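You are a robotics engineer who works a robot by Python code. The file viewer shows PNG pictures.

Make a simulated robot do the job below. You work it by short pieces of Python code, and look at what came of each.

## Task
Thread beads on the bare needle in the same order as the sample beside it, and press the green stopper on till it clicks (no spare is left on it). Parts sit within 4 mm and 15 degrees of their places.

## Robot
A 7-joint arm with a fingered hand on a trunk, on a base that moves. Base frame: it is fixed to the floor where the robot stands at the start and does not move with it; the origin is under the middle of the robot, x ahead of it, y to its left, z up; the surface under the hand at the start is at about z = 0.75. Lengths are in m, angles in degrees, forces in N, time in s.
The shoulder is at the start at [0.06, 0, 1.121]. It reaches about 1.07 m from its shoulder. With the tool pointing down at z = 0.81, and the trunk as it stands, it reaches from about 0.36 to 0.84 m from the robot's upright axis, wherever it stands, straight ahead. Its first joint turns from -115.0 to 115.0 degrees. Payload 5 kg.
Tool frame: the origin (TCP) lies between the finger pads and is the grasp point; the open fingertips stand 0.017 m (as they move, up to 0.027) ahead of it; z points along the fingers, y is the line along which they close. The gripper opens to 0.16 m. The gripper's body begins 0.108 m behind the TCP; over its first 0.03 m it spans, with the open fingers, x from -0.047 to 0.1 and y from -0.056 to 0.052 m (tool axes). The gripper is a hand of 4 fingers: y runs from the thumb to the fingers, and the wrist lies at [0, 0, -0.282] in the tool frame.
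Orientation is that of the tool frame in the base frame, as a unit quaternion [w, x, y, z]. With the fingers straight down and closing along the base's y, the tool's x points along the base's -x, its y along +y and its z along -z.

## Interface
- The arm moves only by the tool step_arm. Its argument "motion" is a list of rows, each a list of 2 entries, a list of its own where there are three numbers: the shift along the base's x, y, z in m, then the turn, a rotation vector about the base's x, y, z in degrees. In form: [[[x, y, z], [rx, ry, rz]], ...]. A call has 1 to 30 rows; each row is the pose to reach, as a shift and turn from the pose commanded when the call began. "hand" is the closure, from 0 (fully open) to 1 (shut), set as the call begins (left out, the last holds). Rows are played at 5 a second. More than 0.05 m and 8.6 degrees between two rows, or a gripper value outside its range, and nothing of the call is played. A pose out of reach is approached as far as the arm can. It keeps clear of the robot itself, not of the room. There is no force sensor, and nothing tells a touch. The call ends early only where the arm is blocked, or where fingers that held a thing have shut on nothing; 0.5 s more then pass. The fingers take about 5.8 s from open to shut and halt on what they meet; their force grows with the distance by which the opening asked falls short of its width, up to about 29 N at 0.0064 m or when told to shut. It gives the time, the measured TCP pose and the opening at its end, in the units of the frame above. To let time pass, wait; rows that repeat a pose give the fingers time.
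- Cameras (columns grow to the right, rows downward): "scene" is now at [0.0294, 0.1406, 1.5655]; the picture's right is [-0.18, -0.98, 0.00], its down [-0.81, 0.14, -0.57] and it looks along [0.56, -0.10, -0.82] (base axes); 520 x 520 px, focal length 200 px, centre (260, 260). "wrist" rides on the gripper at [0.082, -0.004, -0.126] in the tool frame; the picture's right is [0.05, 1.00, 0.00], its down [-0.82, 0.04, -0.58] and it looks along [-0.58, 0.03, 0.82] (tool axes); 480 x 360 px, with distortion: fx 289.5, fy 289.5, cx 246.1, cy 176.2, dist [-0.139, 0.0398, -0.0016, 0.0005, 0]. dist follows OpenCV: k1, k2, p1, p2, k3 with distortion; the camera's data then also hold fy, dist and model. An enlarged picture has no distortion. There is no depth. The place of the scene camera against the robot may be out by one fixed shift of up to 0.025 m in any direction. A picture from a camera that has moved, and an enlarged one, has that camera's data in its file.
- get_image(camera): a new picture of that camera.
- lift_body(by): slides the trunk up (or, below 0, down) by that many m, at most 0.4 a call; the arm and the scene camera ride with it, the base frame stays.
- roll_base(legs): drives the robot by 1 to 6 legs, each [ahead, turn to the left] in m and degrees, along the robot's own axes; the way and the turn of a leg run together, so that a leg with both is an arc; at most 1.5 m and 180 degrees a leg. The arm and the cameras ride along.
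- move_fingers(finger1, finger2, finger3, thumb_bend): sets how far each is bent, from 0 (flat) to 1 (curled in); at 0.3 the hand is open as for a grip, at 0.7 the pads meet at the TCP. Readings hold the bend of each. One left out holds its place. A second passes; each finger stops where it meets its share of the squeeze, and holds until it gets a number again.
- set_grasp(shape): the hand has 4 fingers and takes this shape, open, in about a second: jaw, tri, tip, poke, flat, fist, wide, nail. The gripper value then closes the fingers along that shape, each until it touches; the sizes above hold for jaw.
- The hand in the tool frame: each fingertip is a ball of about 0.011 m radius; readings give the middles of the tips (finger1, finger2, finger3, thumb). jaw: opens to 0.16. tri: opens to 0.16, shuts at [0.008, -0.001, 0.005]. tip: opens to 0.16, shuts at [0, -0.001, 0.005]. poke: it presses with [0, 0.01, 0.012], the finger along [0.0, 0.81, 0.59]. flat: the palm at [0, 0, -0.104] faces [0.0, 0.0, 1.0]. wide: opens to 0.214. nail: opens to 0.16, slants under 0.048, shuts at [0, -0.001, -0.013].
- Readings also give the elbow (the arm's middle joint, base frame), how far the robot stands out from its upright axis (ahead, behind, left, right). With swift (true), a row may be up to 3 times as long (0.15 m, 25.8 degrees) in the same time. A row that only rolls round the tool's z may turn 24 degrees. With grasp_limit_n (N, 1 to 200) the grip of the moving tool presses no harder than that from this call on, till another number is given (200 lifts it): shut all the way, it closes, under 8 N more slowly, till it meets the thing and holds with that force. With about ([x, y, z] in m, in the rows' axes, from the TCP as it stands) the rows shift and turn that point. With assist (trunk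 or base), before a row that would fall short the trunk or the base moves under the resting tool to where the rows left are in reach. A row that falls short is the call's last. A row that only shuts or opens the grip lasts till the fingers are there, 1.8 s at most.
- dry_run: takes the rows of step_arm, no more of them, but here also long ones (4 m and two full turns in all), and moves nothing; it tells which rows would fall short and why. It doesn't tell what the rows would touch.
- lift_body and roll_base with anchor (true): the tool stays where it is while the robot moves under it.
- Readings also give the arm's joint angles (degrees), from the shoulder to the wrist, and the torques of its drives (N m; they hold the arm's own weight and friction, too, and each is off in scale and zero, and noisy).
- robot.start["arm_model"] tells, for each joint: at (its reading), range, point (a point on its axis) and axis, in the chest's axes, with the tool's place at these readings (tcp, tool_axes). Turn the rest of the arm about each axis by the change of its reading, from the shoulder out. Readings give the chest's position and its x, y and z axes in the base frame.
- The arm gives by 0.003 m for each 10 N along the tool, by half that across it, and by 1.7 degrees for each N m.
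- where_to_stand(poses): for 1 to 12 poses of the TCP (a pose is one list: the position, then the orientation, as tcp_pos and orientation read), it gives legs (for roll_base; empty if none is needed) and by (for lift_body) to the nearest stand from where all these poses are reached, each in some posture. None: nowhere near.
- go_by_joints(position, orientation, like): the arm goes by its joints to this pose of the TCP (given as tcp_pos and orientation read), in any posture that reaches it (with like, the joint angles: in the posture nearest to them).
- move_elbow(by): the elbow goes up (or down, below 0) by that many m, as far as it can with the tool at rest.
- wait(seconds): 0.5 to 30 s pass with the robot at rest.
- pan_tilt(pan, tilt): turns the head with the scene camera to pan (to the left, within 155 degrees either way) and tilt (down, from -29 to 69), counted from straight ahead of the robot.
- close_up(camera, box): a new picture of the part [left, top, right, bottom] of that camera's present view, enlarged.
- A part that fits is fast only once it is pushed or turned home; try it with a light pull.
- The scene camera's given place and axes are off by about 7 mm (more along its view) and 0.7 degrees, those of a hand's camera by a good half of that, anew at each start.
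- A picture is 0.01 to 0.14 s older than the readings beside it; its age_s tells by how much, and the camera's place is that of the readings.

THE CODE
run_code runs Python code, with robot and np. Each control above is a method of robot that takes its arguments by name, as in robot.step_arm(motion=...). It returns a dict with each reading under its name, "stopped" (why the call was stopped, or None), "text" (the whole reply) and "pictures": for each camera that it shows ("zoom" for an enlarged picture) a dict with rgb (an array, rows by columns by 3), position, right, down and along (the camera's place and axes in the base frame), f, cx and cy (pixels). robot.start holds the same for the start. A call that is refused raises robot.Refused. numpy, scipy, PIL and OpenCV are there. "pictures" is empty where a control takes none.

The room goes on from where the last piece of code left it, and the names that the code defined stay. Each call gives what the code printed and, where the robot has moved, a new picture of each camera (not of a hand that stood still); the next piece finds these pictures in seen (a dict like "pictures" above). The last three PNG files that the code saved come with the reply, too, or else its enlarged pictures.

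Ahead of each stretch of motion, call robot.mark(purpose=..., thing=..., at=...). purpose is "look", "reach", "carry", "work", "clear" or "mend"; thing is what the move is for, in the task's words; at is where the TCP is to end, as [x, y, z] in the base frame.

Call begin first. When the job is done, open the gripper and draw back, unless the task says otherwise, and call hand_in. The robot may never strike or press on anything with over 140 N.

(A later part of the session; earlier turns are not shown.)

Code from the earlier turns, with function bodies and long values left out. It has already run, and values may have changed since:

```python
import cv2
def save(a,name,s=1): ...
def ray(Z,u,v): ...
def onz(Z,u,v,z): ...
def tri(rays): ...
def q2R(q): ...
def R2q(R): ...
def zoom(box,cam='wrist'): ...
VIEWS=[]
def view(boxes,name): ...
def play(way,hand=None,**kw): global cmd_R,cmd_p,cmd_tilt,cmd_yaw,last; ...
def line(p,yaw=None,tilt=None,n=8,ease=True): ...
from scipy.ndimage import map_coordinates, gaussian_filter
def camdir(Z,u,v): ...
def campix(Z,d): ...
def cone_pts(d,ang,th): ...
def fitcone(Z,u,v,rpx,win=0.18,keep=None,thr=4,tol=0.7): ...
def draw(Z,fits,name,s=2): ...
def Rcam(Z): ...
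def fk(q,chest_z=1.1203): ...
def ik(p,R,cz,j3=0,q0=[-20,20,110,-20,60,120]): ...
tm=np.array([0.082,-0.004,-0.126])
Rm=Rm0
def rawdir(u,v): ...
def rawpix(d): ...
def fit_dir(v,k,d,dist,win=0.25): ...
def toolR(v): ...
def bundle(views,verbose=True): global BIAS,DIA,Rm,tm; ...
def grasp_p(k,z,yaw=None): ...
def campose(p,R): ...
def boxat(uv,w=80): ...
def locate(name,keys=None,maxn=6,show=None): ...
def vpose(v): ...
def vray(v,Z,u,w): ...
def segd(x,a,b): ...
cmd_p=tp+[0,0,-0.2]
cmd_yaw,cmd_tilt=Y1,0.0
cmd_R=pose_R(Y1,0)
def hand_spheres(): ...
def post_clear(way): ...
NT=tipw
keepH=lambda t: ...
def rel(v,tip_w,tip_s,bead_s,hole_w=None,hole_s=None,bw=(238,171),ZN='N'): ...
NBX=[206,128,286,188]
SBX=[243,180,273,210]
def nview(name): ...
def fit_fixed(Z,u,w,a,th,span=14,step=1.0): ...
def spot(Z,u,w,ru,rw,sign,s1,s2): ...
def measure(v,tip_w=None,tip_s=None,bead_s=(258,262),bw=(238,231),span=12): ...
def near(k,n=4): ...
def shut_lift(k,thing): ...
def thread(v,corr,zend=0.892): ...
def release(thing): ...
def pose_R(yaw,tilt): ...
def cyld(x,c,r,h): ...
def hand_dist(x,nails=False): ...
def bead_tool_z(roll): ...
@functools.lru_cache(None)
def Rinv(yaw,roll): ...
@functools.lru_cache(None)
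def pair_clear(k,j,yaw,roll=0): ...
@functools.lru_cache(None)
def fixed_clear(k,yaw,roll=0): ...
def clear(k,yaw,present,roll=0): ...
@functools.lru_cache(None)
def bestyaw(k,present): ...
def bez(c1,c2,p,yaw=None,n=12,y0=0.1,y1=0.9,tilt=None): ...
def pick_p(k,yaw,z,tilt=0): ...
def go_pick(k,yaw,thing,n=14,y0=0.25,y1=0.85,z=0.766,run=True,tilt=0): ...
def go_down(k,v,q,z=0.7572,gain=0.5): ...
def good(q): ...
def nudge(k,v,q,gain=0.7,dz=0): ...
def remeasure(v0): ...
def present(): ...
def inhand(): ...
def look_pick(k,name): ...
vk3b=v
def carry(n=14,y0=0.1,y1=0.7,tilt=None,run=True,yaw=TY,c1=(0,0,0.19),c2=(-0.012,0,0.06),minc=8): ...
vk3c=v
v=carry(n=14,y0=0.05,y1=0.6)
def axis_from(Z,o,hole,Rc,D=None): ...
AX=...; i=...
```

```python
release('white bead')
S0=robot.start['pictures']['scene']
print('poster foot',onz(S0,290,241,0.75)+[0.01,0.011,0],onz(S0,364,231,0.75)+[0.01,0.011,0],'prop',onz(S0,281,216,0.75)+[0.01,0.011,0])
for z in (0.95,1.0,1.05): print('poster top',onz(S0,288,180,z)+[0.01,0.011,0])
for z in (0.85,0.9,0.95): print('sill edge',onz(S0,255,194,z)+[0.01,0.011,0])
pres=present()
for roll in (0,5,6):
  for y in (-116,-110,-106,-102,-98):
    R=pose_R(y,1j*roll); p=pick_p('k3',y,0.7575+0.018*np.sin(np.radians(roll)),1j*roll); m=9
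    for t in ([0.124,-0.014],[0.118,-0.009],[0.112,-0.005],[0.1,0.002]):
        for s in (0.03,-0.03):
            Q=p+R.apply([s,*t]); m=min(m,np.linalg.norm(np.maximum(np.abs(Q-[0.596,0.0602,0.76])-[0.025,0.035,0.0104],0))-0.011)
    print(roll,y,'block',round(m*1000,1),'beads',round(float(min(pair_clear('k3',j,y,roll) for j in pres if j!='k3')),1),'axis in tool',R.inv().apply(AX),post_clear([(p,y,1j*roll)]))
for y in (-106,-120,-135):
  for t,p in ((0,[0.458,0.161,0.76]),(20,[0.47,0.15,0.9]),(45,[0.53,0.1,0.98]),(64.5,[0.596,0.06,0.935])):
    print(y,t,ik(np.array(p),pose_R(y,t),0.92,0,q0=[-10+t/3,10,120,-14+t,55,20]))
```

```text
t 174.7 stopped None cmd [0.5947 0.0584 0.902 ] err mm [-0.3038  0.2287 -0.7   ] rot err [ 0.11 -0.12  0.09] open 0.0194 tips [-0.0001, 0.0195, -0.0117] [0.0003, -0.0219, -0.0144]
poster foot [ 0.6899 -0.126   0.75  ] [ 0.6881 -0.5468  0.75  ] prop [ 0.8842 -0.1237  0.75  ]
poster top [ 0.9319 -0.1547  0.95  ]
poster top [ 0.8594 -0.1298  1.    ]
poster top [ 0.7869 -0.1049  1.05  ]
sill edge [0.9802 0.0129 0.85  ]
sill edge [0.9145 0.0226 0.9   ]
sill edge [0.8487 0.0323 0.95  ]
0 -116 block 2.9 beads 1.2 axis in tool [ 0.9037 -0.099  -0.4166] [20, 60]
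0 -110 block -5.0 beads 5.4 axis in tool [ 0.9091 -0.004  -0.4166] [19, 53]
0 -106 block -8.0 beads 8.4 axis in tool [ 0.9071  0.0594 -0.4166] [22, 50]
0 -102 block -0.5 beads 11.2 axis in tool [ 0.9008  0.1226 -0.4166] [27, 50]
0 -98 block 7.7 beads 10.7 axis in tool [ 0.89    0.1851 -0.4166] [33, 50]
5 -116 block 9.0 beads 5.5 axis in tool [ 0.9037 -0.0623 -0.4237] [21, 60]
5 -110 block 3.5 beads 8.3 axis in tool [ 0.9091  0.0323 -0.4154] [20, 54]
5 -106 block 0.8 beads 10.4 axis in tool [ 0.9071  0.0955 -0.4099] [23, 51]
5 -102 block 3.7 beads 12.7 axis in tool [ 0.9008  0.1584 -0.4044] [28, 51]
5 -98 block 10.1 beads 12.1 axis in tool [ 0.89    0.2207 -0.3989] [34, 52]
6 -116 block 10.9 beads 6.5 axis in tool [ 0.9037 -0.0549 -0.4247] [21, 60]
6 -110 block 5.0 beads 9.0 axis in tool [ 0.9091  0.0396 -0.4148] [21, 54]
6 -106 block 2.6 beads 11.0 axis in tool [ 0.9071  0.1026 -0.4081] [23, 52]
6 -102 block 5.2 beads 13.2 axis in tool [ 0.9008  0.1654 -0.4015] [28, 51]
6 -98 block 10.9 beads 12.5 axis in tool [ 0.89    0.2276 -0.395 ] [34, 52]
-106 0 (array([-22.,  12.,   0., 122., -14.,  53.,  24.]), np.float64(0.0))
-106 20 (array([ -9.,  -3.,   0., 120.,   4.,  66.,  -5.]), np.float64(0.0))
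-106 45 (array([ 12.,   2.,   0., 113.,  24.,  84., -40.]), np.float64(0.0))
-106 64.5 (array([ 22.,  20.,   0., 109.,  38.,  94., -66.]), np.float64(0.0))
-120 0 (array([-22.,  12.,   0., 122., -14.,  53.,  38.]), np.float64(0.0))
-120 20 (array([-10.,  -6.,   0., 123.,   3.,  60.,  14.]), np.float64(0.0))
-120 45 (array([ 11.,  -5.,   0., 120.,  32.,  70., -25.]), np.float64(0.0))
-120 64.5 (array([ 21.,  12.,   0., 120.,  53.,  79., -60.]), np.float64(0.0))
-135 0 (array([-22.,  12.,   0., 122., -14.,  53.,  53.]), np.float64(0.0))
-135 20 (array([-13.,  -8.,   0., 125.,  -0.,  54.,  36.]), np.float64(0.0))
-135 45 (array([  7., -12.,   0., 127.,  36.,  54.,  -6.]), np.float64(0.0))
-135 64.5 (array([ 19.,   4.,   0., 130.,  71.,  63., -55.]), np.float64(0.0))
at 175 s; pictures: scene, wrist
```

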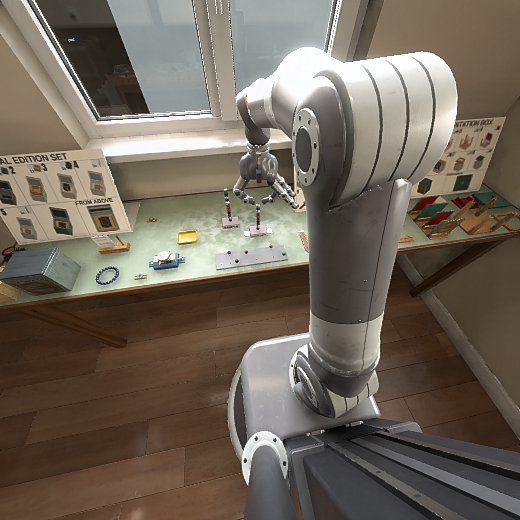

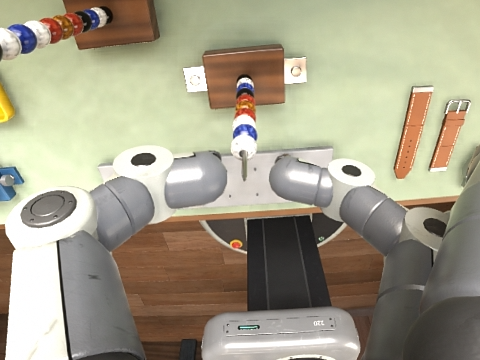

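```python
tp=pick_p('k3',-113,0.769,5j)
way=bez(cmd_p+pose_R(cmd_yaw,0).apply([-0.15,0,0]),tp+[-0.005,0.0,0.13],tp,-113,n=16,y0=0.3,y1=0.88,tilt=5j)
cl=[post_clear([w]) for w in way]; print(cl)
assert min(c[0] for c in cl[3:])>=10 and min(c[1] for c in cl)>10
robot.mark(purpose='reach',thing='black bead',at=pick_p('k3',-113,0.758,5j).tolist())
r=play(way)
REF=['k3','bl2']
v,q=look_pick('k3','k3 hover')
```

```text
[[1, 58], [7, 65], [18, 75], [34, 88], [51, 105], [56, 113], [52, 114], [48, 117], [37, 117], [21, 118], [15, 107], [23, 87], [26, 70], [20, 58], [20, 57], [20, 57]]
t 178.4 stopped None cmd [0.4594 0.1605 0.769 ] err mm [ 0.0897  1.4293 -0.9   ] rot err [-0.12  0.06 -0.1 ] open 0.0197 tips [-0.0001, 0.0195, -0.0117] [0.0003, -0.0219, -0.0144]
locate {'k3': 88, 'bl2': 87} cost 2.0 tcp [0.4587 0.1609 0.7684] vs read [-0.8332 -1.0262  0.2802] vs cmd [-0.7435  0.403  -0.6198]
bead in tool mm [-0.0946  0.3195  2.7484] [0.24, -17.75, -1.15, -9.6, 0.12, -0.41, -0.15] [-22.9, 9.8, 1.6, 124.3, -18.8, 49.7, 38.6]
at 178 s; pictures: scene, wrist, a.png
```

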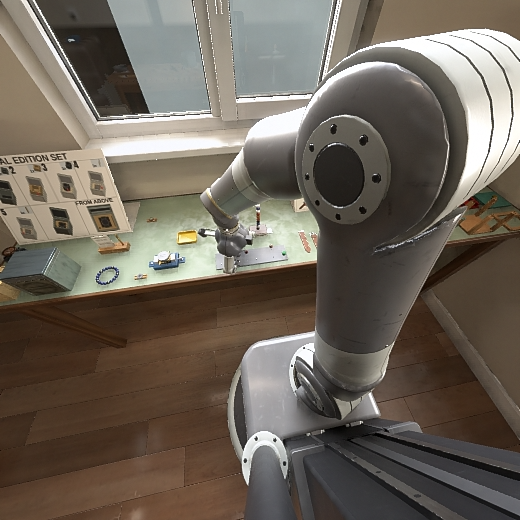

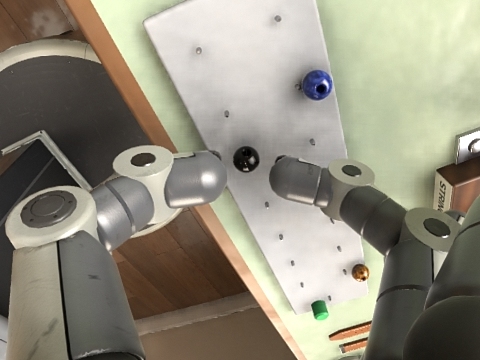

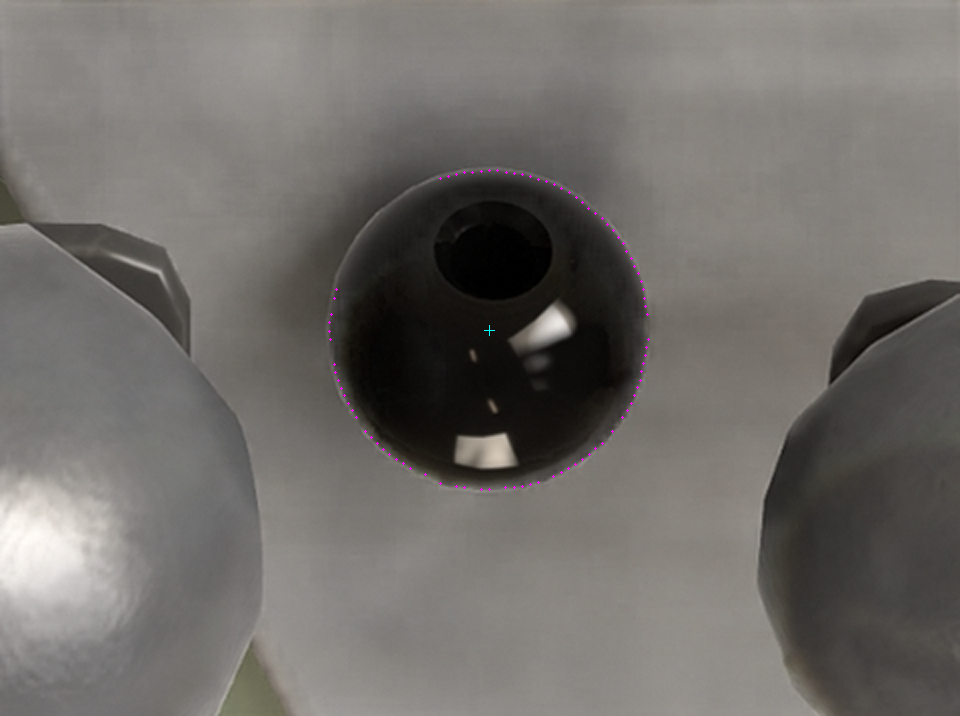

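```python
REF=['k3','bl2','a2']
v,q=look_pick('k3','k3 hover')
v,q=go_down('k3',v,q,z=0.7585)
```

```text
locate {'k3': 90, 'bl2': 88, 'a2': 97} cost 6.5 tcp [0.4587 0.1609 0.7685] vs read [-0.8063 -1.0099  0.3844] vs cmd [-0.7167  0.4193 -0.5156]
bead in tool mm [-0.127   0.3172  2.8497] [0.24, -17.75, -1.15, -9.6, 0.12, -0.41, -0.15] [-22.9, 9.8, 1.6, 124.3, -18.8, 49.7, 38.6]
t 179.3 stopped None cmd [0.4598 0.1603 0.7585] err mm [ 0.2403 -0.7525 -1.1   ] rot err [-0.02  0.12 -0.2 ] open 0.0198 tips [-0.0001, 0.0195, -0.0117] [0.0003, -0.0219, -0.0144]
locate {'k3': 85, 'bl2': 88, 'a2': 95} cost 6.9 tcp [0.4584 0.1601 0.7579] vs read [-1.5699  0.5896  0.4858] vs cmd [-1.3296 -0.1629 -0.6142]
bead in tool mm [ 0.718   0.249  -7.7177] [0.23, -17.76, -1.3, -9.45, 0.14, -0.44, -0.16] [-22.8, 10.9, 1.5, 125.0, -18.5, 47.8, 39.4]
at 179 s; pictures: scene, wrist, a.png
```

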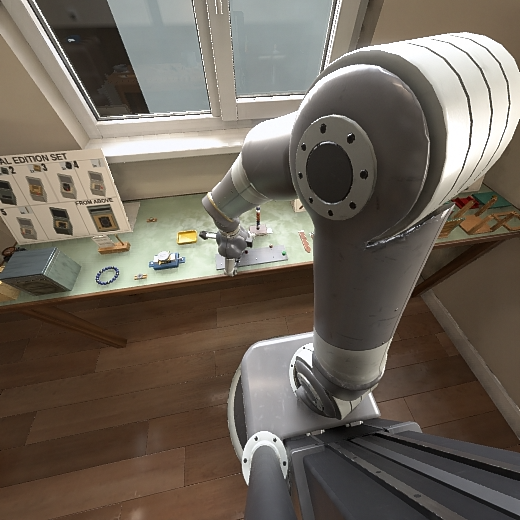

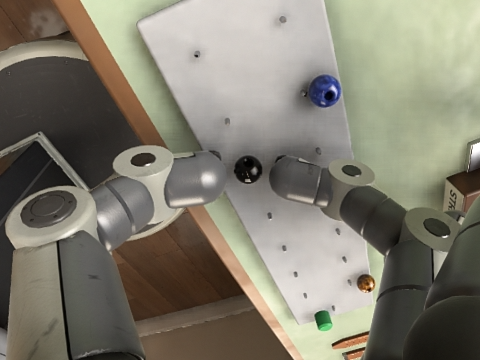

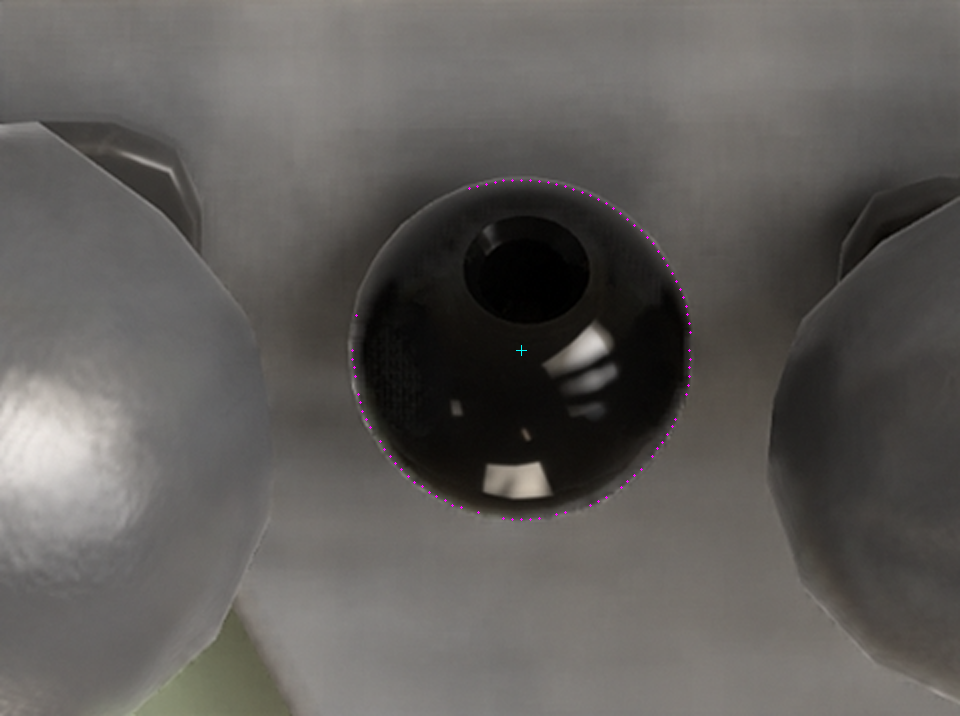

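```python
v,q=nudge('k3',v,q,gain=0.7)
if abs(q[0])<0.0007 and -0.0011<q[1]<0.0003: shut_lift('k3','black bead')
```

```text
t 179.8 stopped None cmd [0.4604 0.1605 0.7585] err mm [-0.2377 -0.0092  0.4   ] rot err [ 0.04  0.03 -0.1 ] open 0.0194 tips [-0.0001, 0.0195, -0.0117] [-0.0005, -0.0226, -0.0134]
locate {'k3': 84, 'bl2': 92, 'a2': 100} cost 6.3 tcp [0.4594 0.1603 0.7588] vs read [-0.7643 -0.2028 -0.0777] vs cmd [-1.002  -0.212   0.3223]
bead in tool mm [ 0.1426 -0.5802 -6.857 ] [0.75, -17.26, -1.39, -9.86, 0.0, -0.24, -0.22] [-22.8, 10.8, 1.5, 124.8, -18.5, 48.0, 39.2]
t 181.1 stopped None cmd [0.4604 0.1605 0.7585] err mm [-0.3377 -0.2092  0.4   ] rot err [-0.02  0.12 -0.2 ] open 0.0077 tips [0.0001, 0.0124, -0.0116] [0.0, -0.0169, -0.0138]
t 181.9 stopped None cmd [0.4604 0.1605 0.7685] err mm [-0.5377 -0.4092  0.1   ] rot err [ 0.04  0.03 -0.19] open 0.0063 tips [0.0001, 0.0124, -0.0116] [0.0, -0.0169, -0.0138]
[235.9503 245.4389]
[236.228  236.1952]
[[0.03, 0.0995, 0.0011], [0.0001, 0.0124, -0.0116], [-0.0299, 0.1004, 0.0015], [0.0, -0.0169, -0.0138]]
at 182 s; pictures: scene, wrist, a.png
```

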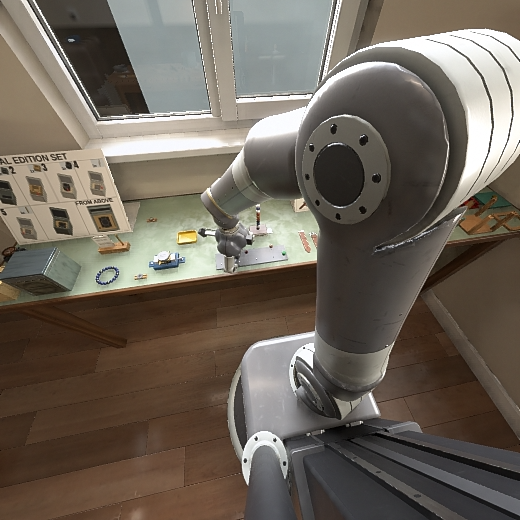

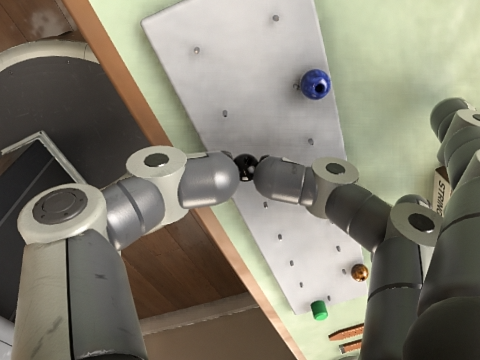

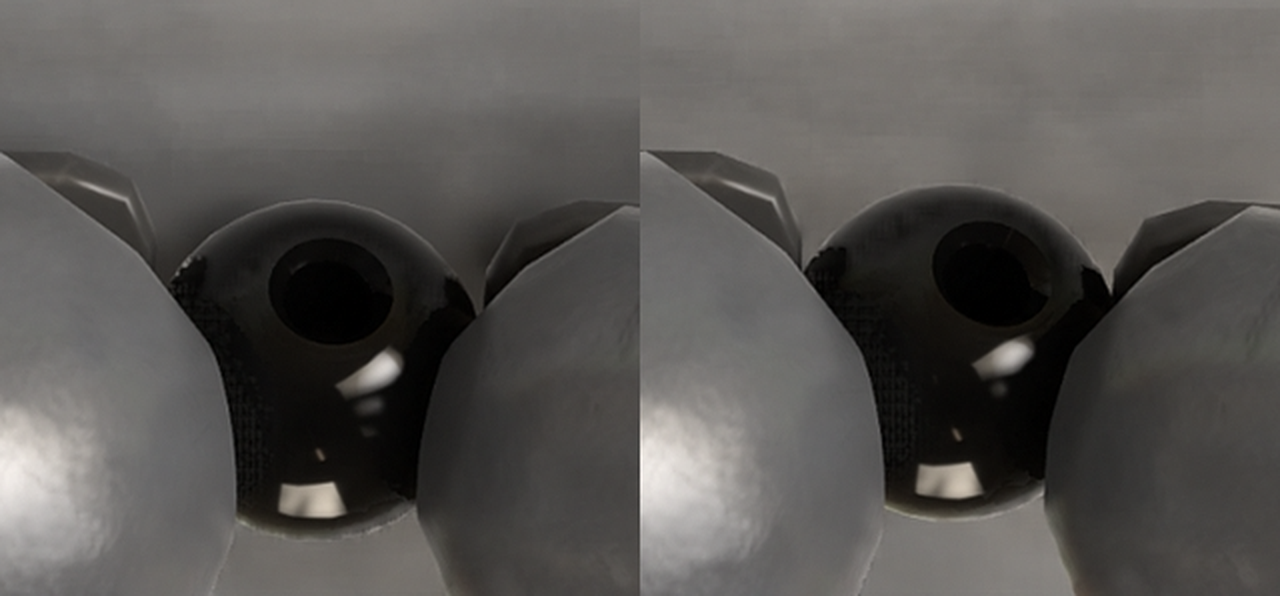

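```python
ih,o=inhand(); Zh=zoom(NBX)
ax=axis_from(Zh,o,(256.5,197),Rm,D=np.linalg.norm(ih-tm)); print(ih*1000,o['uv'],o['a']*Zh['f'],ax)
def lean_for(ax,az):
    tx=np.degrees(np.arctan2(ax[1],-ax[2])); ty=np.degrees(np.arcsin(ax[0])); t=ty+1j*tx
    z=pose_R(-180,t).apply([0,0,1]); return -180+az-np.degrees(np.arctan2(z[1],z[0])),t
KY,KT=lean_for(ax,55); R=pose_R(KY,KT); print(KY,KT,R.apply(ax),R.as_matrix())
hov=NT+[0,0,0.024]-R.apply(ih)
way=bez(cmd_p+[0,0,0.23],hov+[-0.03,0.01,0.09],hov,KY,n=22,y0=0.2,y1=0.85,tilt=KT)
print([post_clear([w]) for w in way])
rows=[[(np.array(p)-cmd_p).tolist(),(pose_R(y,t)*cmd_R.inv()).as_rotvec(degrees=True).tolist()] for p,y,t in way]
print(robot.dry_run(motion=rows)['text'])
q0=[-22,10,124,-18,48,39]
for p,y,t in way[::3]:
    qq=ik(p,pose_R(y,t),0.92,0,q0=q0)[0]; q0=np.delete(qq,2); print(p,qq)
```

```text
[-0.0371 -0.949  -5.    ] [236.2753 236.2026] 82.81206325262248 [ 0.8835  0.2091 -0.4192]
-95.54957282353492 (62.063390638722645+26.51152147574711j) [0. 0. 1.] [[ 0.0453  0.8525  0.5207]
 [ 0.4663 -0.479   0.7437]
 [ 0.8835  0.2091 -0.4192]]
[[19, 56], [19, 56], [18, 55], [18, 55], [16, 55], [14, 55], [11, 54], [7, 54], [1, 56], [7, 65], [14, 72], [21, 82], [33, 94], [46, 107], [58, 118], [67, 126], [58, 128], [47, 124], [37, 120], [26, 117], [19, 115], [14, 114]]
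every row is in reach
fingertips at the last pose, as now bent (base frame): [[0.687, 0.031, 0.989], [0.604, 0.048, 0.95], [0.684, 0.002, 0.937], [0.577, 0.061, 0.945]]
[0.4605 0.1605 0.7733] [-24.   9.   0. 124. -19.  50.  38.]
[0.4614 0.1597 0.8054] [-24.   6.   0. 122. -20.  56.  35.]
[0.4668 0.1555 0.8567] [-19.  -4.   0. 126.  -9.  51.  23.]
[0.4818 0.1438 0.9168] [ -9. -11.   0. 128.  10.  49.   1.]
[0.5125 0.1204 0.9696] [  3. -12.   0. 126.  30.  56. -25.]
[0.5576 0.0879 0.9877] [ 15.  -5.   0. 123.  46.  66. -49.]
[0.5896 0.0679 0.9633] [ 20.   6.   0. 123.  58.  75. -68.]
[0.5993 0.0635 0.9423] [ 20.   9.   0. 123.  59.  74. -71.]
at 182 s; pictures: scene, wrist, 439_zoom.png, 440_zoom.png
```

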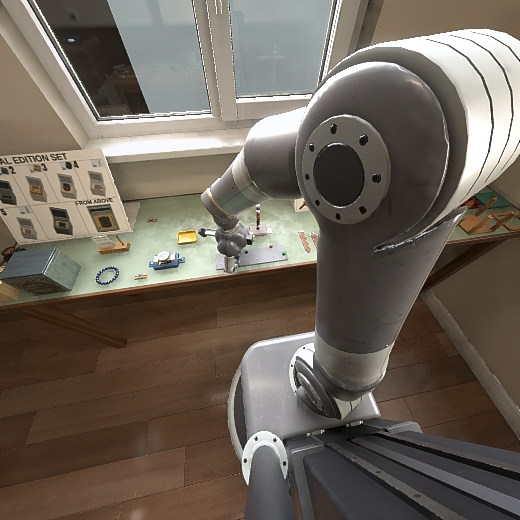

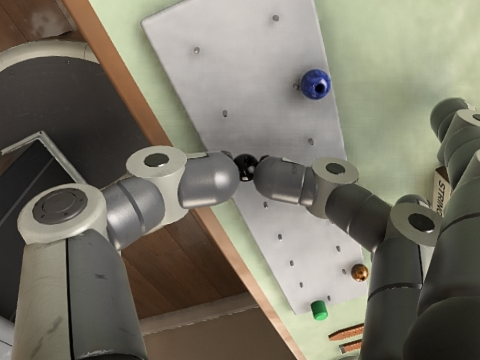

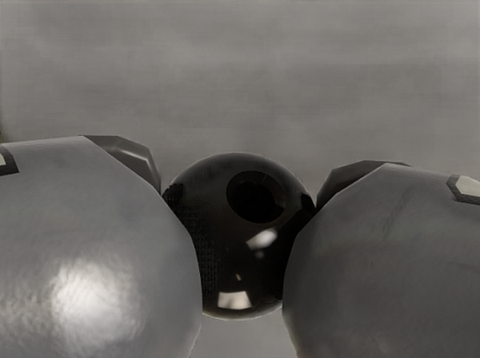

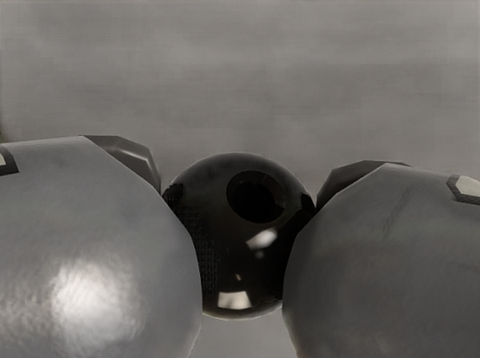

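```python
hov=NT+[0,0,0.021]-R.apply(ih)
way=bez(cmd_p+[-0.02,0.02,0.28],hov+[-0.03,0.01,0.085],hov,KY,n=22,y0=0.28,y1=0.88,tilt=KT)
cl=[post_clear([w]) for w in way]; print(cl)
rows=[[(np.array(p)-cmd_p).tolist(),(pose_R(y,t)*cmd_R.inv()).as_rotvec(degrees=True).tolist()] for p,y,t in way]
d=robot.dry_run(motion=rows)['text']; print(d)
assert min(c[0] for c in cl[:-2])>=15 and 'every row' in d
r=play(way); print(r['joint angles'],r['chest position'])
v=view([[206,145,286,205]],'k3 over'); v['H']=v['N']=v['Z'][0]; v['S']=zoom(SBX,'scene'); v['obs']={}
save(v['H']['rgb'],'a.png',2); save(v['S']['rgb'],'b.png',2)
```

```text
[[19, 56], [20, 56], [21, 57], [22, 57], [22, 57], [22, 57], [21, 56], [18, 56], [18, 59], [27, 70], [36, 81], [44, 92], [52, 103], [60, 113], [65, 120], [70, 124], [59, 127], [47, 123], [35, 119], [25, 116], [17, 115], [12, 114]]
every row is in reach
fingertips at the last pose, as now bent (base frame): [[0.687, 0.031, 0.986], [0.604, 0.048, 0.947], [0.684, 0.002, 0.934], [0.577, 0.061, 0.942]]
t 186.8 stopped None cmd [0.5993 0.0635 0.9393] err mm [-0.7487  0.4808  0.7649] rot err [ 0.16  0.22 -0.12] open 0.0063 tips [0.0001, 0.0124, -0.0116] [0.0, -0.0169, -0.0138]
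[-17.9, 12.5, -41.7, 123.3, 60.8, 83.6, -75.5] [-0.0006, 0.0002, 0.9203]
at 187 s; pictures: scene, wrist, a.png, b.png
```

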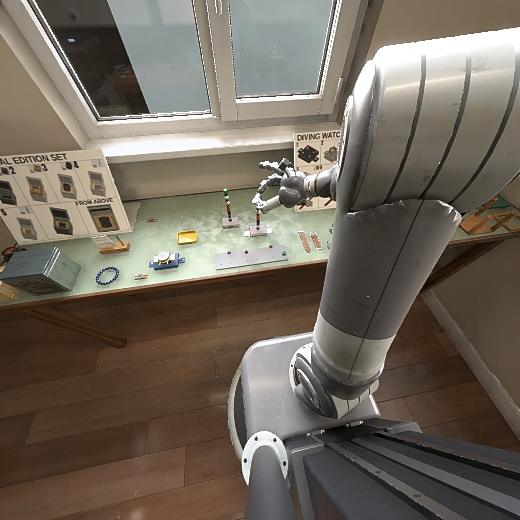

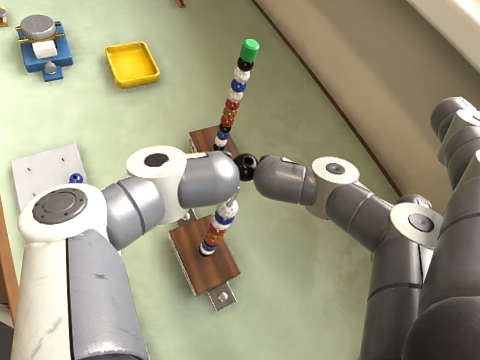

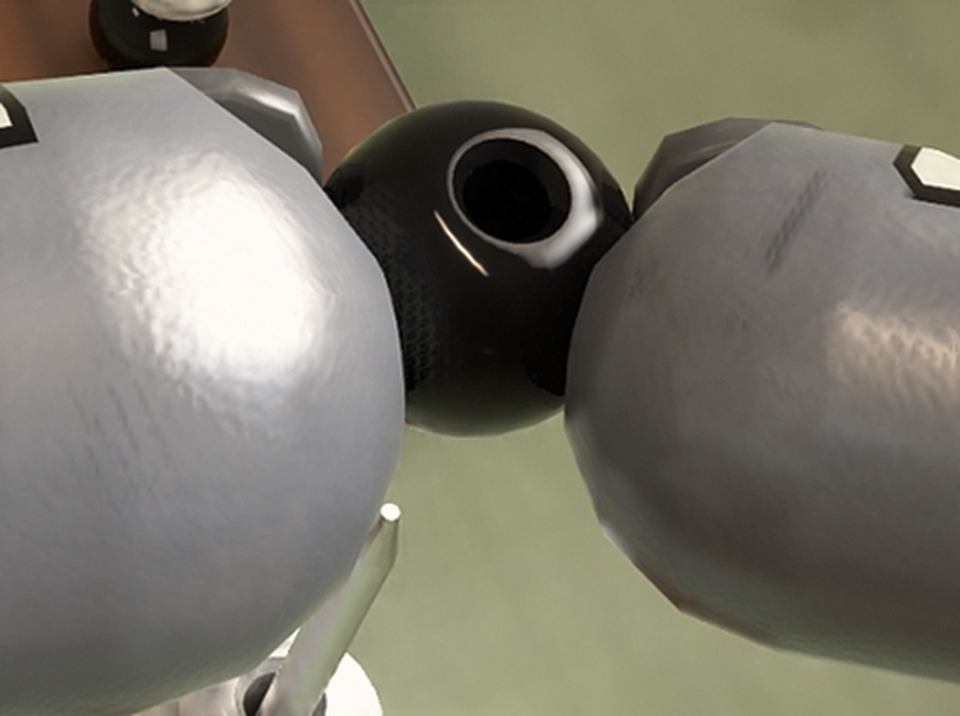

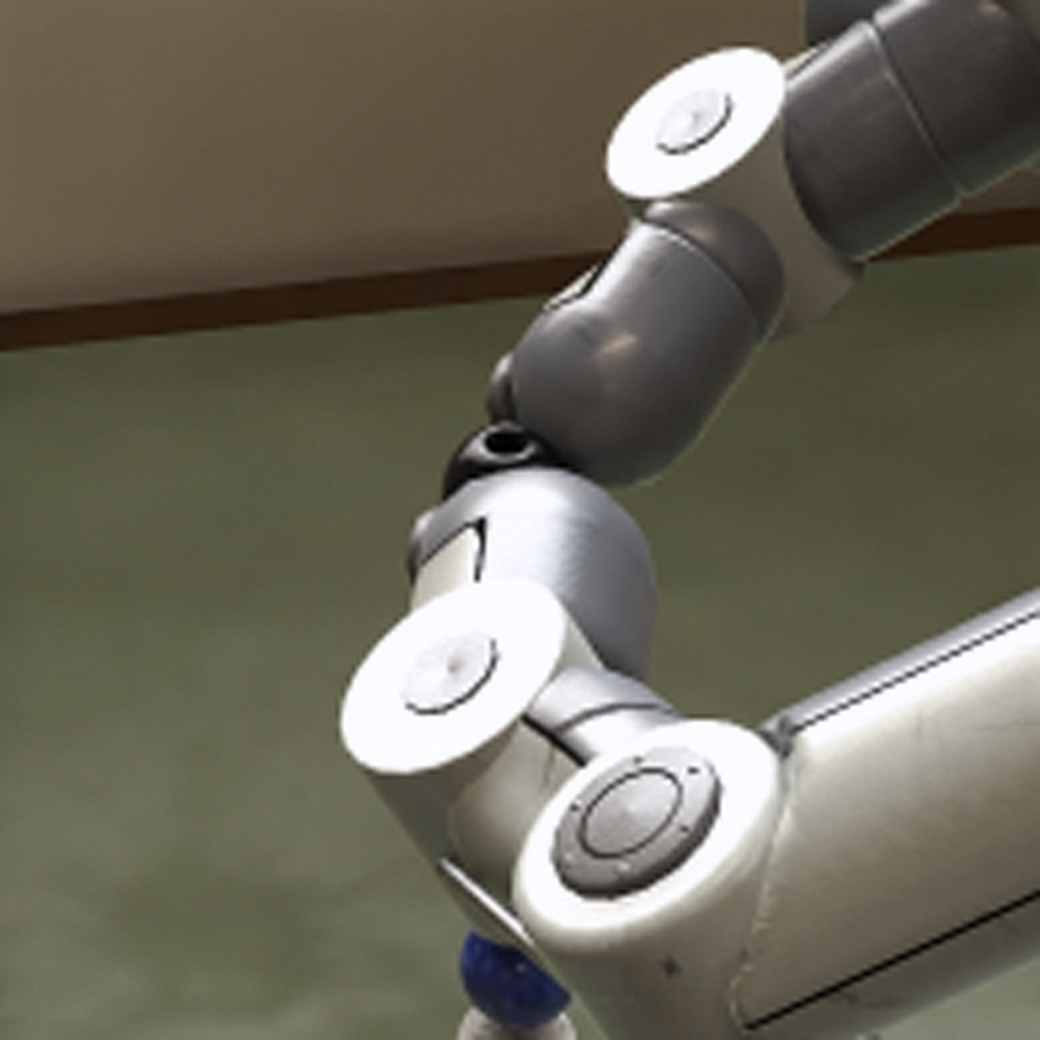

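```python
oH=fitcone(v['H'],237,134,84.5,win=0.12,keep=keepH,thr=2)
c,Rc=campose(v['p'],toolR(v))
tip_w=spot(v['N'],195,256,10,10,1,2.5,5); dt=Rc.apply(camdir(v['N'],*tip_w)); cw=NT-dt*((NT-c)@dt); print('cam shift',(cw-c)*1000)
dw=Rc.apply(oH['d']); d=Rm.apply(oH['d']); D=(-0.005-tm[2])/d[2]
print(oH['uv'],oH['n'],oH['a']*v['H']['f'],tip_w,'wrist only',(cw+dw*D-NT)*1000)
axw=axis_from(v['H'],oH,(512/2,191/2),Rc,D=D); print('axis',axw)
Sold=[x for x in VIEWS if x['name']=='over'][-1]['S']
def edge(S,x0,x1):
    g=gaussian_filter(S['rgb'].astype(float)[...,1],1.0); return np.mean([np.diff(g[140:200,x]).argmax() for x in range(x0,x1)])
print('table edge',edge(Sold,240,280),edge(v['S'],240,280))
a=cv2.cvtColor(Sold['rgb'][400:520,0:200].astype(np.uint8),cv2.COLOR_RGB2GRAY).astype(np.float32); b=cv2.cvtColor(v['S']['rgb'][400:520,0:200].astype(np.uint8),cv2.COLOR_RGB2GRAY).astype(np.float32)
cc,Wm=cv2.findTransformECC(a,b,np.eye(2,3,dtype=np.float32),cv2.MOTION_TRANSLATION); print('scene shift',cc,Wm[:,2])
tip_s=np.array([259.5,326.05])+Wm[:,2]
ps,ds=ray(v['S'],*tip_s); ps=ps+[0.0104,0.0109,0]; cs=NT-ds*((NT-ps)@ds)
X,e=tri([(cw,Rc.apply(camdir(v['H'],512/2,191/2))),(cs,ray(v['S'],504/2,442/2)[1])]); print('top hole',(X-NT)*1000,e[0]*2000,'centre',(X-axw*0.00635-NT)*1000)
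```

```text
cam shift [-0.4817  0.6984  0.0248]
[236.8318 134.6007] 53 83.58506575482593 [195.1024 255.837 ] wrist only [-1.2175  1.167  21.7808]
axis [-0.0124  0.0009  0.9999]
table edge 5.975 16.15
scene shift 0.8966365495971697 [-0.2117  2.0946]
top hole [-1.0968  1.3665 28.0137] 0.32385155414052835 centre [-1.0177  1.3609 21.6641]
at 187 s; pictures: none, as the robot has not moved
```

```python
p0=cmd_p+[0.001,-0.0011,0]
play([(p0+[0,0,-dz],cmd_yaw,cmd_tilt) for dz in (0.004,0.007)])
def kmeasure():
    v=view([[206,145,286,205]],'k3 over'); v['H']=v['N']=v['Z'][0]; v['S']=zoom(SBX,'scene'); v['obs']={}
    oH=fitcone(v['H'],237,134,84.5,win=0.12,keep=keepH,thr=2); c,Rc=campose(v['p'],toolR(v))
    tip_w=spot(v['N'],205,222,16,16,1,2.5,5); dt=Rc.apply(camdir(v['N'],*tip_w)); cw=NT-dt*((NT-c)@dt)
    d=Rm.apply(oH['d']); off=cw+Rc.apply(oH['d'])*(-0.005-tm[2])/d[2]-NT; print(oH['uv'],tip_w,off*1000)
    v['oH']=oH; v['off']=off; draw(v['H'],[oH,{'uv':tip_w,'E':[]}],'a.png'); save(v['S']['rgb'][160:360,160:360],'b.png',4); return v
v=kmeasure()
```

```text
t 187.5 stopped None cmd [0.6003 0.0624 0.9323] err mm [-0.7487  1.0808  0.2649] rot err [ 0.16  0.22 -0.12] open 0.0063 tips [0.0001, 0.0124, -0.0116] [0.0, -0.0169, -0.0138]
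[236.8935 134.6295] [205.7027 228.4613] [-0.1703  1.5125 14.6103]
at 188 s; pictures: scene, wrist, a.png, b.png
```

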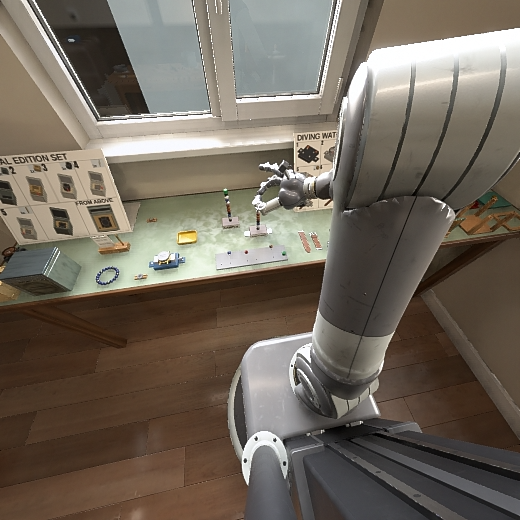

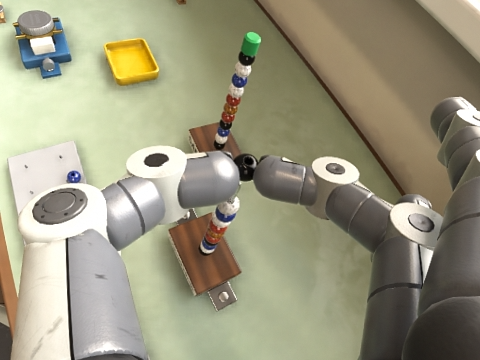

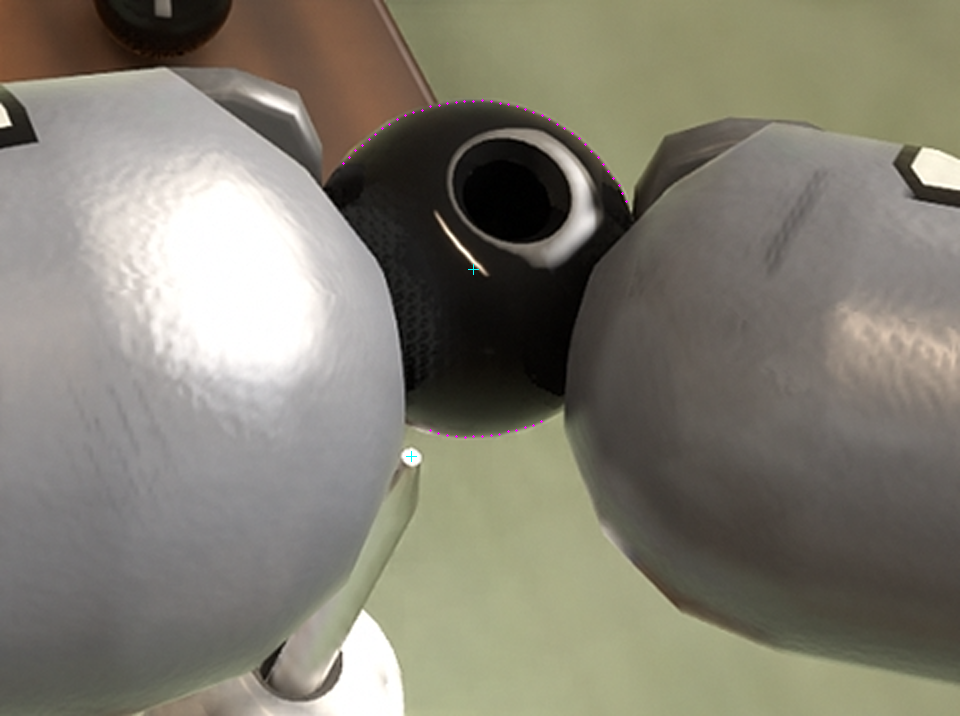

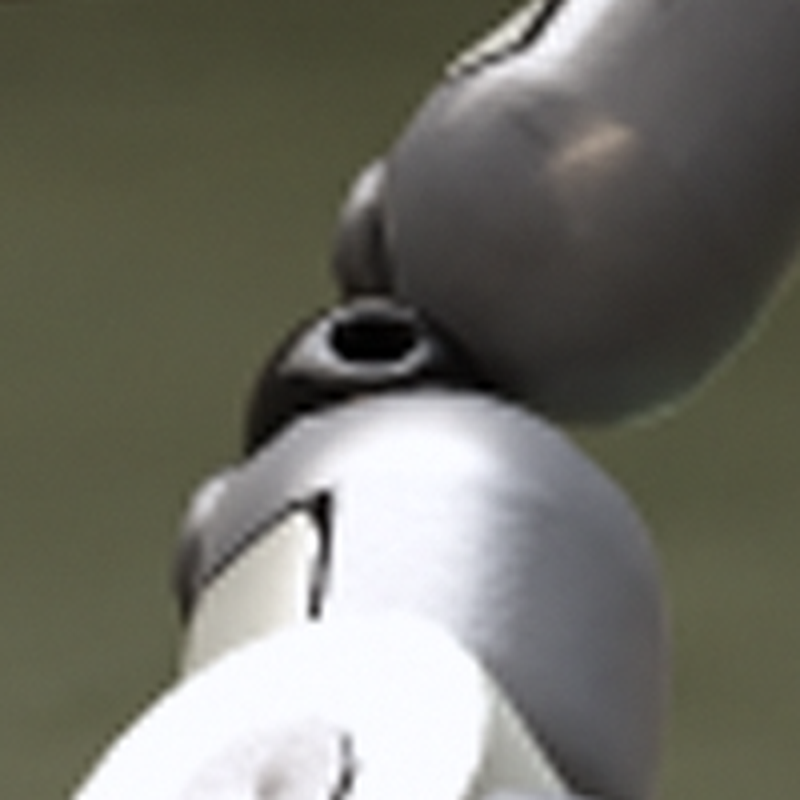

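```python
play([(cmd_p+[0.0001,-0.0012,-0.0045],cmd_yaw,cmd_tilt)])
w=view([[206,145,286,205]],'k3 near'); w['H']=w['Z'][0]; w['S']=zoom(SBX,'scene'); w['obs']={}
def overlay(w,name):
    o=fitcone(w['H'],237,134,84.5,win=0.12,keep=keepH,thr=2); Rc=toolR(w)*Rm; d=Rm.apply(o['d']); X=o['d']*(-0.005-tm[2])/d[2]
    Ln=campix(w['H'],np.array([X+Rc.inv().apply([0,0,-s]) for s in np.arange(0.0,0.04,0.001)])); print(o['uv'])
    draw(w['H'],[o,{'uv':o['uv'],'E':Ln}],name); return o
overlay(w,'a.png'); save(w['S']['rgb'][160:360,160:360],'b.png',4)
```

```text
t 188.2 stopped None cmd [0.6004 0.0612 0.9278] err mm [-0.5487  0.1808  1.6649] rot err [ 0.05  0.27 -0.02] open 0.0063 tips [0.0001, 0.0124, -0.0116] [0.0, -0.0169, -0.0138]
[236.8971 134.6884]
at 188 s; pictures: scene, wrist, a.png, b.png
```

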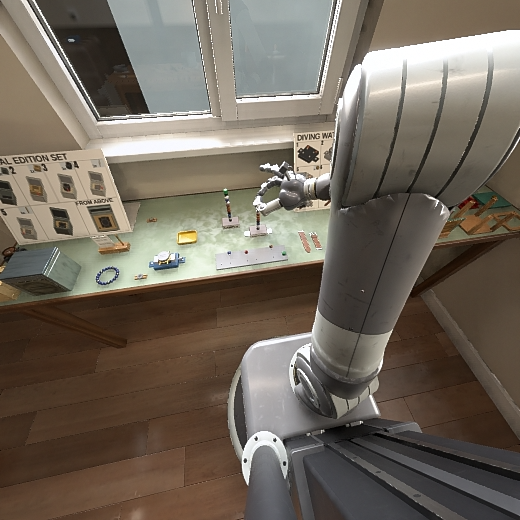

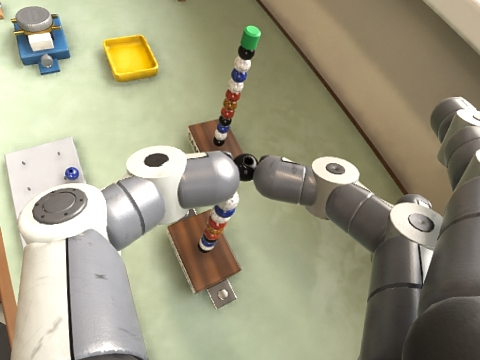

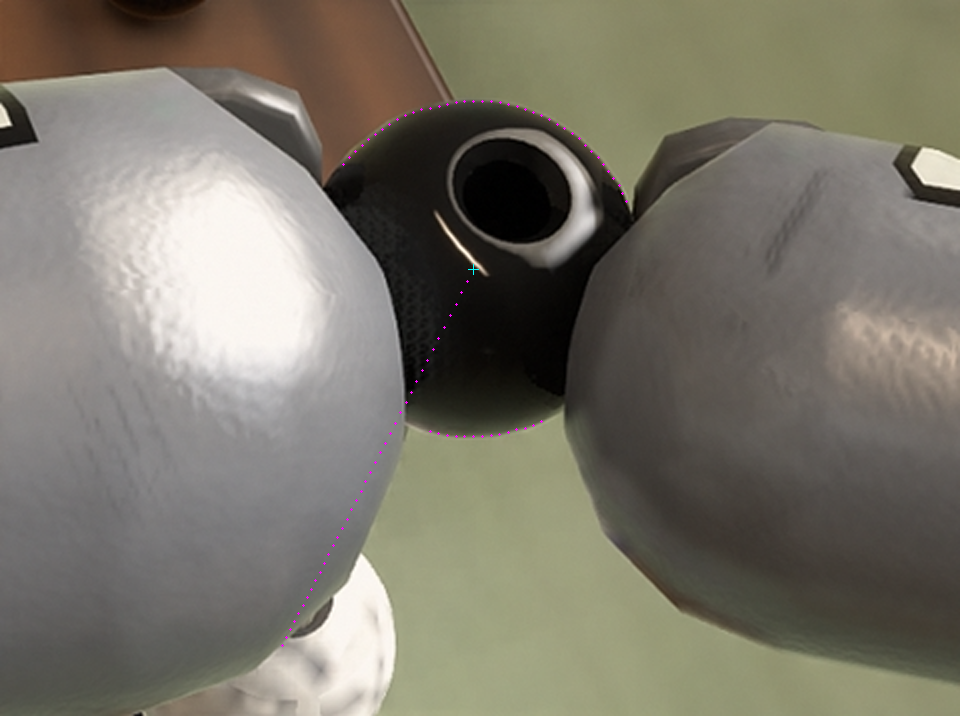

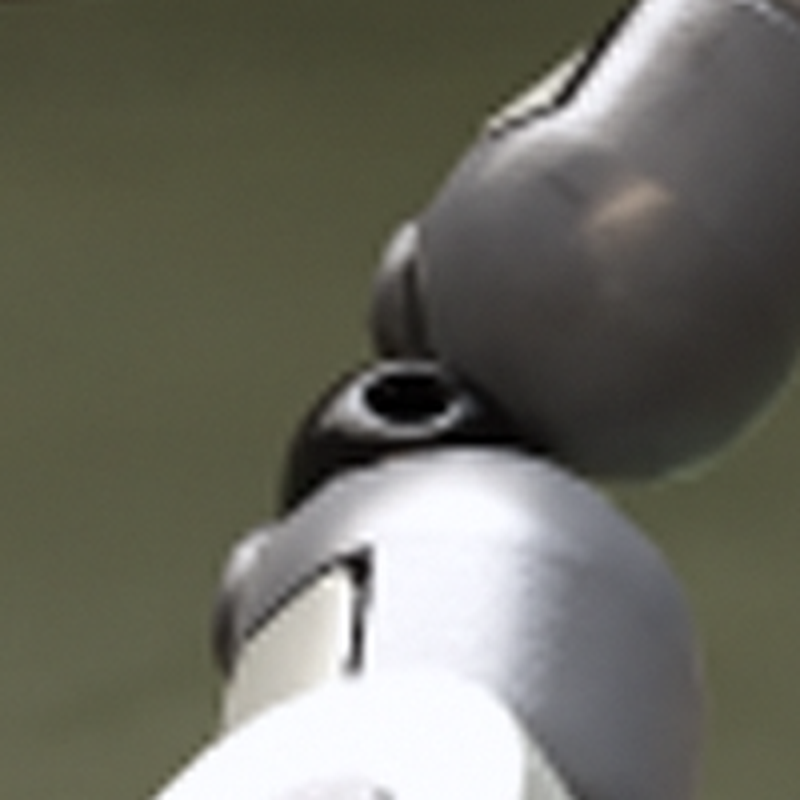

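```python
p0=cmd_p+[0,0.0003,0]
play([(p0+[0,0,-dz],cmd_yaw,cmd_tilt) for dz in (0.003,0.006,0.0085)])
def kview():
    w=view([[206,145,286,205]],'k3 in'); w['H']=w['Z'][0]; w['S']=zoom(SBX,'scene'); w['obs']={}; return w
w=kview(); o=overlay(w,'a.png')
if np.abs(o['uv']-[236.9,134.7]).max()<5:
    p0=cmd_p.copy(); play([(p0+[0,0,-dz],cmd_yaw,cmd_tilt) for dz in (0.004,0.009,0.013)])
    w=kview(); o=overlay(w,'b.png')
save(w['S']['rgb'][200:460,130:390],'c.png',3)
```

```text
t 189.2 stopped None cmd [0.6004 0.0615 0.9193] err mm [-0.6487 -0.3192  0.9649] rot err [ 0.08  0.16 -0.18] open 0.0063 tips [0.0001, 0.0124, -0.0116] [0.0, -0.0169, -0.0138]
[234.8009 131.3858]
t 190.2 stopped None cmd [0.6004 0.0615 0.9063] err mm [ 0.4513 -0.0192  0.7649] rot err [ 0.11  0.19 -0.04] open 0.0064 tips [-0.0007, 0.012, -0.0112] [0.0, -0.0169, -0.0138]
[233.0212 131.5294]
at 190 s; pictures: scene, wrist, a.png, b.png, c.png
```

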